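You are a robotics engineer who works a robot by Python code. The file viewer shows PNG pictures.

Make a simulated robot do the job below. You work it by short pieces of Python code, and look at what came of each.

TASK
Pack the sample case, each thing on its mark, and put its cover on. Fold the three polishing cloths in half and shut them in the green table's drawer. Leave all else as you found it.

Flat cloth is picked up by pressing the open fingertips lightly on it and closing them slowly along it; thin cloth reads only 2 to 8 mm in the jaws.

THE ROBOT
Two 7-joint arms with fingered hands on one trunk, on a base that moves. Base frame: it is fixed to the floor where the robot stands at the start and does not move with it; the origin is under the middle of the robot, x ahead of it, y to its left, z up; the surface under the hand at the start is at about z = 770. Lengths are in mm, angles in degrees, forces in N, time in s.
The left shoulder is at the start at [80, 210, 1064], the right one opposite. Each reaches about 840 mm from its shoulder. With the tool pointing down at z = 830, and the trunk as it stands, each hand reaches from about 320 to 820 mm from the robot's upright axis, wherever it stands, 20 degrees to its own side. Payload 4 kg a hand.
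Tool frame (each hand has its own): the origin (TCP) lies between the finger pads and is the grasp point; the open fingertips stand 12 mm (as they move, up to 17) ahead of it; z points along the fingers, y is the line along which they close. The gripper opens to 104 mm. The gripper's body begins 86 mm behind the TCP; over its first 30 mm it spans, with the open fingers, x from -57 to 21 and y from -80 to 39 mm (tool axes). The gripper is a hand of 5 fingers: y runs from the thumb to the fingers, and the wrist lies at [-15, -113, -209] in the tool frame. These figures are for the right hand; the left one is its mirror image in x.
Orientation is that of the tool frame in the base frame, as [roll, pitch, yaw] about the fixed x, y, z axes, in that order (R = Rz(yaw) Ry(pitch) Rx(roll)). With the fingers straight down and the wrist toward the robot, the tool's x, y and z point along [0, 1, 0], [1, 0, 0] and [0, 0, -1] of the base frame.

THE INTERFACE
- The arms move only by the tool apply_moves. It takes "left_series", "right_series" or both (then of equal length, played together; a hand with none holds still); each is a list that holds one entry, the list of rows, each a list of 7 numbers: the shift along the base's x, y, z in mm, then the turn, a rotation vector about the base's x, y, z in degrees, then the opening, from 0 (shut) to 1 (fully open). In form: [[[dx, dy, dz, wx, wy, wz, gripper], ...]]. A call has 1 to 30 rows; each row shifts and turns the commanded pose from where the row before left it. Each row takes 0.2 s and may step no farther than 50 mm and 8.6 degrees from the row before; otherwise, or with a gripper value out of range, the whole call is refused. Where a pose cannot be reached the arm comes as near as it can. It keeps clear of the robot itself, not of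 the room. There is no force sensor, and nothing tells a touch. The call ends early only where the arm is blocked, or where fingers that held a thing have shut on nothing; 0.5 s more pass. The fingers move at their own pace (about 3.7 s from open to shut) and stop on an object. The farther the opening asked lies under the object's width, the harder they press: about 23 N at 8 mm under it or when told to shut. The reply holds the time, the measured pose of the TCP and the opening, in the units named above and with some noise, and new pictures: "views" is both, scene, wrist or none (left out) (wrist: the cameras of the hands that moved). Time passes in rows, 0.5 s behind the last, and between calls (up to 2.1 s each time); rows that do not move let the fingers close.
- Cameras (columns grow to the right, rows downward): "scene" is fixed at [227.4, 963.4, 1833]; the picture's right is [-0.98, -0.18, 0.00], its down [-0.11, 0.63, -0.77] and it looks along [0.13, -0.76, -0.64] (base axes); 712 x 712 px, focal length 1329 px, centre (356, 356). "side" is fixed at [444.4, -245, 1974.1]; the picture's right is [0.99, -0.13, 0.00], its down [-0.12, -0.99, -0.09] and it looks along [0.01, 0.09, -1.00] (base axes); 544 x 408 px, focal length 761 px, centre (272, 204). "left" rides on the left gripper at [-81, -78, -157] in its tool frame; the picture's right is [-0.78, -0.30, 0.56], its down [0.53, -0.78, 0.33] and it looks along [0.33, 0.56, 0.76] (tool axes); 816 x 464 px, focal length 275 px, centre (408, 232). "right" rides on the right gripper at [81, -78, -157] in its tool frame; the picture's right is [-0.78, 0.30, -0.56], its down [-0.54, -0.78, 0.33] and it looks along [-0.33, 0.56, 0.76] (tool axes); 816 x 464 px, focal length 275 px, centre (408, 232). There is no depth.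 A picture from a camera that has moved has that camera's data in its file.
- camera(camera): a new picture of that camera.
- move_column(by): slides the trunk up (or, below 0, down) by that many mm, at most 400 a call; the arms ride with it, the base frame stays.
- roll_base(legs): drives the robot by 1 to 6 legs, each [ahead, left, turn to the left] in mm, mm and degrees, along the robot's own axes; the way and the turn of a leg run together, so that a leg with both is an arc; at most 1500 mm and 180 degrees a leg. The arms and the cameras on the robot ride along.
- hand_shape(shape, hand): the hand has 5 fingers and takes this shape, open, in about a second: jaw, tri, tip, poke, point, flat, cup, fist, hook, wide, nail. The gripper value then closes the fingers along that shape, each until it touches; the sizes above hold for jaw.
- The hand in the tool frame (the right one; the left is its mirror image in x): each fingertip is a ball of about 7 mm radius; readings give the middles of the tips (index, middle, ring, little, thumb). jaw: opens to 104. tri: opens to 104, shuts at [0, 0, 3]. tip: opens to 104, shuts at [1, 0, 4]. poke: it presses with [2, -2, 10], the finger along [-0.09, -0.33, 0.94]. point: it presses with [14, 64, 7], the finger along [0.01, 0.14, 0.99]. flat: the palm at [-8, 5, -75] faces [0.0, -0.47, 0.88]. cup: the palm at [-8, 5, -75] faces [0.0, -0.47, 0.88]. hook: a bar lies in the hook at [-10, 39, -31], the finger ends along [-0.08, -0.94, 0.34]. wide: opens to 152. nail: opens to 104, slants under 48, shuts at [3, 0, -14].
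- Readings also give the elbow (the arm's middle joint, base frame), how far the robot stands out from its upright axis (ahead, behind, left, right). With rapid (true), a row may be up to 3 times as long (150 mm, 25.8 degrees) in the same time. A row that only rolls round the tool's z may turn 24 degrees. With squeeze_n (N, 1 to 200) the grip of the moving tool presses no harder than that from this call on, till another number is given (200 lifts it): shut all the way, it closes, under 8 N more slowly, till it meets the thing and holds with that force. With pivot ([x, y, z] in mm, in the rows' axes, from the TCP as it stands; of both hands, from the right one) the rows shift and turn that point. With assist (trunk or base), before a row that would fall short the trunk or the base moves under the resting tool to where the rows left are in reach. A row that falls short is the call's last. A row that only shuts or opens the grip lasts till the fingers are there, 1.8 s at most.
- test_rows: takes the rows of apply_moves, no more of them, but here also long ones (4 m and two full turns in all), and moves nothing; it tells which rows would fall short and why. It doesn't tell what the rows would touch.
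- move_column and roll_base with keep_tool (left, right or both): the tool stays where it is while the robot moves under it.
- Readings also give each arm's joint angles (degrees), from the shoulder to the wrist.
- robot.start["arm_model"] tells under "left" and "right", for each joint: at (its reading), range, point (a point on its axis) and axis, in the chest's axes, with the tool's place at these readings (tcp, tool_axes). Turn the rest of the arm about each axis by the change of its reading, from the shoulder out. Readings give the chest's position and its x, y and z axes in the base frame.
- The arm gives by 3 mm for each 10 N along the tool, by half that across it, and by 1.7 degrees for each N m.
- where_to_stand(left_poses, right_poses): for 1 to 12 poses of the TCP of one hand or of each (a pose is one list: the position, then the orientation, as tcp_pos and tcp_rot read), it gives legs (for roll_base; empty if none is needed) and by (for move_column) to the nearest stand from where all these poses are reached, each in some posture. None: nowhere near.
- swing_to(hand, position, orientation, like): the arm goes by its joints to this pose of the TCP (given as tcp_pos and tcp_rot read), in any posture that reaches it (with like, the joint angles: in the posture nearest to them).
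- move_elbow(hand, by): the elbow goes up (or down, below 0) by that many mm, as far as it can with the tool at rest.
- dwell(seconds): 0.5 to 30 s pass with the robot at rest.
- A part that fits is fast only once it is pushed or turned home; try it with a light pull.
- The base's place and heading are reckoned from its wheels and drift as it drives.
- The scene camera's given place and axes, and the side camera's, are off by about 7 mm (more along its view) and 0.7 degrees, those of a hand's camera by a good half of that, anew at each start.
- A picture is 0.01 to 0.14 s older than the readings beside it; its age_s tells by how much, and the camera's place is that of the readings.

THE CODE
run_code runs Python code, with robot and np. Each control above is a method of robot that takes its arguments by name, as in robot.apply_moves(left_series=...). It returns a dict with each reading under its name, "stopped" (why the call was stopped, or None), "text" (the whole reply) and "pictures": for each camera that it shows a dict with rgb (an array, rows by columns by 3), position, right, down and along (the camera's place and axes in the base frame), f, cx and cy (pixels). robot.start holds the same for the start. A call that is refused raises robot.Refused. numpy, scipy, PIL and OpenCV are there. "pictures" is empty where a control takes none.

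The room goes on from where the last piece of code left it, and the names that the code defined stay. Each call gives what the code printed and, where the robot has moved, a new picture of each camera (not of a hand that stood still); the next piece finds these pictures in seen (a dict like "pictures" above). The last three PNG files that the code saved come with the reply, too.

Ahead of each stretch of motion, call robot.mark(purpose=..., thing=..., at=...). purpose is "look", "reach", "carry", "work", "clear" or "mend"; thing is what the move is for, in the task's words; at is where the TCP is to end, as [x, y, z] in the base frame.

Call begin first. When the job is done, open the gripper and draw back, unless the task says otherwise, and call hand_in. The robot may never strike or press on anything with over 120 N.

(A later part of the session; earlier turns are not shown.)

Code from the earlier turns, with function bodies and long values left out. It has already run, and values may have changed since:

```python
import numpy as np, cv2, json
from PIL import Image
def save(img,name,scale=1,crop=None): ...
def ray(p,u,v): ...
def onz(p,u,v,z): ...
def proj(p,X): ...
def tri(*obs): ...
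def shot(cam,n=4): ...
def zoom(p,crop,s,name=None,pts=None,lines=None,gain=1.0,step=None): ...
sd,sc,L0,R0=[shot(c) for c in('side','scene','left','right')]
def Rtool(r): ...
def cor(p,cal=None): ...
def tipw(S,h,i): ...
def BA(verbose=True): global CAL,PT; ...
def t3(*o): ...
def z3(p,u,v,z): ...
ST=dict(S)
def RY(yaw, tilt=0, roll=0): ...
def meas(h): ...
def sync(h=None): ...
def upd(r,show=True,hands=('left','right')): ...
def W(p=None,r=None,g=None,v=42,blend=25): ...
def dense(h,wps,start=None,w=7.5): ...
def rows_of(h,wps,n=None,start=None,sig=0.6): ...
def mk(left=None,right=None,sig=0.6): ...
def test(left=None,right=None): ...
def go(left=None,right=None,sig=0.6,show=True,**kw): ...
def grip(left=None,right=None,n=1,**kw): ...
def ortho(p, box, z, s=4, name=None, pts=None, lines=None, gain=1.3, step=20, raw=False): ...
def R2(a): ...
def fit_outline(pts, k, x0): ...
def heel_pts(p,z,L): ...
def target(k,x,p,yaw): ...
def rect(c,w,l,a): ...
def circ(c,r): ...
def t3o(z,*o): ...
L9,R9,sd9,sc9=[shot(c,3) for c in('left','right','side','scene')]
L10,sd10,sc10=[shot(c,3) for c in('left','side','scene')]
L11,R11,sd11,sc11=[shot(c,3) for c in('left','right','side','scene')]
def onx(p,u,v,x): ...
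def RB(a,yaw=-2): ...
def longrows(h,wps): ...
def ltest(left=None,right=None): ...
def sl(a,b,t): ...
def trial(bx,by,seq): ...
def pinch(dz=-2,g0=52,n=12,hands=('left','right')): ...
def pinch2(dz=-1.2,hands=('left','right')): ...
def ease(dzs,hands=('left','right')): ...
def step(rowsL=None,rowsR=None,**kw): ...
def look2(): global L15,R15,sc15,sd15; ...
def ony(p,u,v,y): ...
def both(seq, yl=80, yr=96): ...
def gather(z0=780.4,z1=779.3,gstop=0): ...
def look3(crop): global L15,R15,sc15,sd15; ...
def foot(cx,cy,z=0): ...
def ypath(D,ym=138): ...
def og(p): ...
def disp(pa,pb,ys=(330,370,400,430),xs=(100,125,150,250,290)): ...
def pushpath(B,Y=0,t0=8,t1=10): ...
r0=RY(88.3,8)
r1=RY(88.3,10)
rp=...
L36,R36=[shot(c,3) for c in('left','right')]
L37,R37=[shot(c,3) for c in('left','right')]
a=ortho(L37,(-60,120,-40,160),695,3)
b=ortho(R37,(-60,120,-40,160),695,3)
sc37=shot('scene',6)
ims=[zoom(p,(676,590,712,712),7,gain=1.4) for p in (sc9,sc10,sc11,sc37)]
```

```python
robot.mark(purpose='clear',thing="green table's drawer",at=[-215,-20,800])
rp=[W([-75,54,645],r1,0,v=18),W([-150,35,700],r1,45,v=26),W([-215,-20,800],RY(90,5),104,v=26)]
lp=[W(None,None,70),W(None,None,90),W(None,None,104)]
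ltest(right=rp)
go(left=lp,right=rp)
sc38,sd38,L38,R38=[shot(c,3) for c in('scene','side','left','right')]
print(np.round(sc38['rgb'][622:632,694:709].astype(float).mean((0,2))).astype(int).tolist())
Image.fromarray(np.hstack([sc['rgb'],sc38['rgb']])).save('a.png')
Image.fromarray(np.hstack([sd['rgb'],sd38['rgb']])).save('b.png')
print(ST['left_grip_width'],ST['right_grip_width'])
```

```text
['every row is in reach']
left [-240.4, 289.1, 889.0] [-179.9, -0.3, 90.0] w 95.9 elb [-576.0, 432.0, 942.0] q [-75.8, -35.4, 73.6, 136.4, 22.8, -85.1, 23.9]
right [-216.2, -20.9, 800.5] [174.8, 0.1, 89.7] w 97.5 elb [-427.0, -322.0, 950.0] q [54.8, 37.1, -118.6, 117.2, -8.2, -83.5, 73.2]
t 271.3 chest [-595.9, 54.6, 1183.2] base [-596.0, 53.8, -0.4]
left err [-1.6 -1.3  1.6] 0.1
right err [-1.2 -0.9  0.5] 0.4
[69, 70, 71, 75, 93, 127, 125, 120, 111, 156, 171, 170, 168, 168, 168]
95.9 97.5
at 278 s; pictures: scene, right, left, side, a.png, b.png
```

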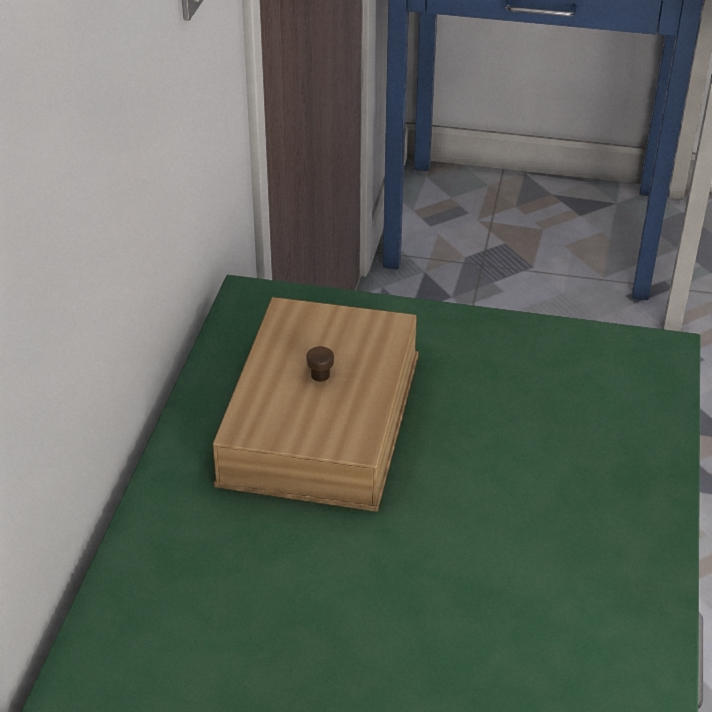

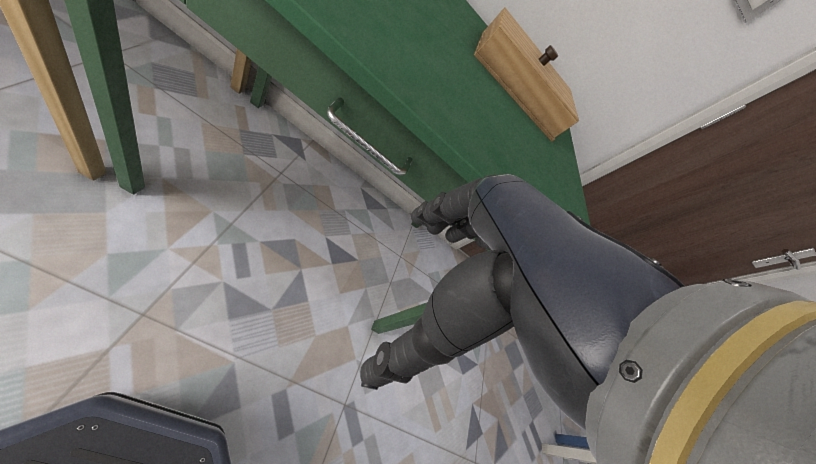

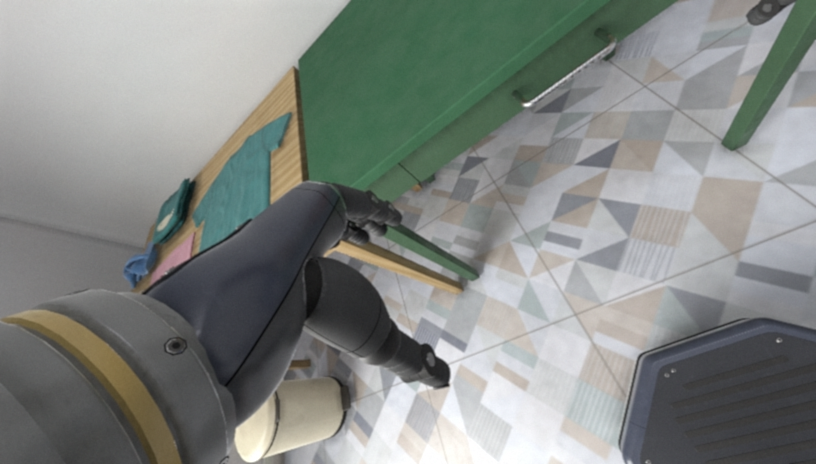

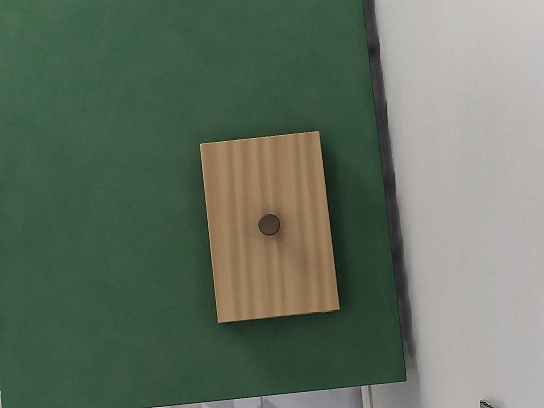

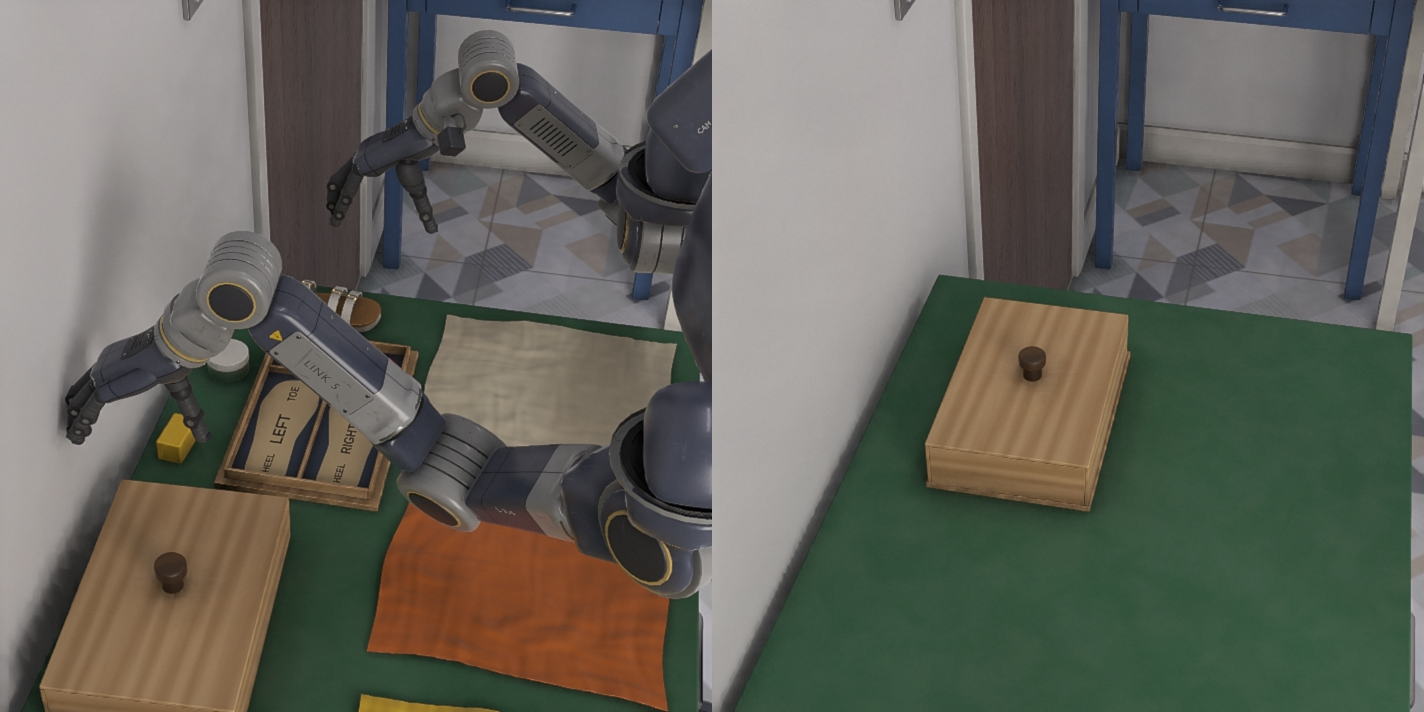

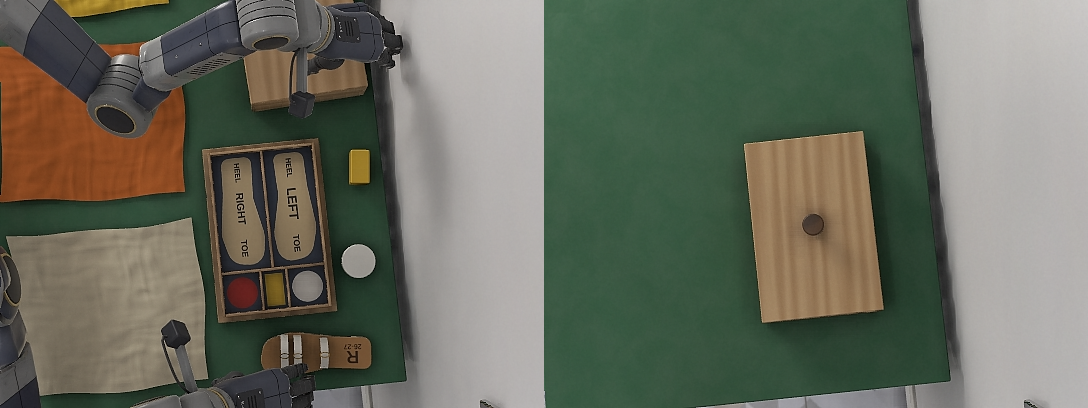

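Request:
hand_in()

```text
Handed in.
```

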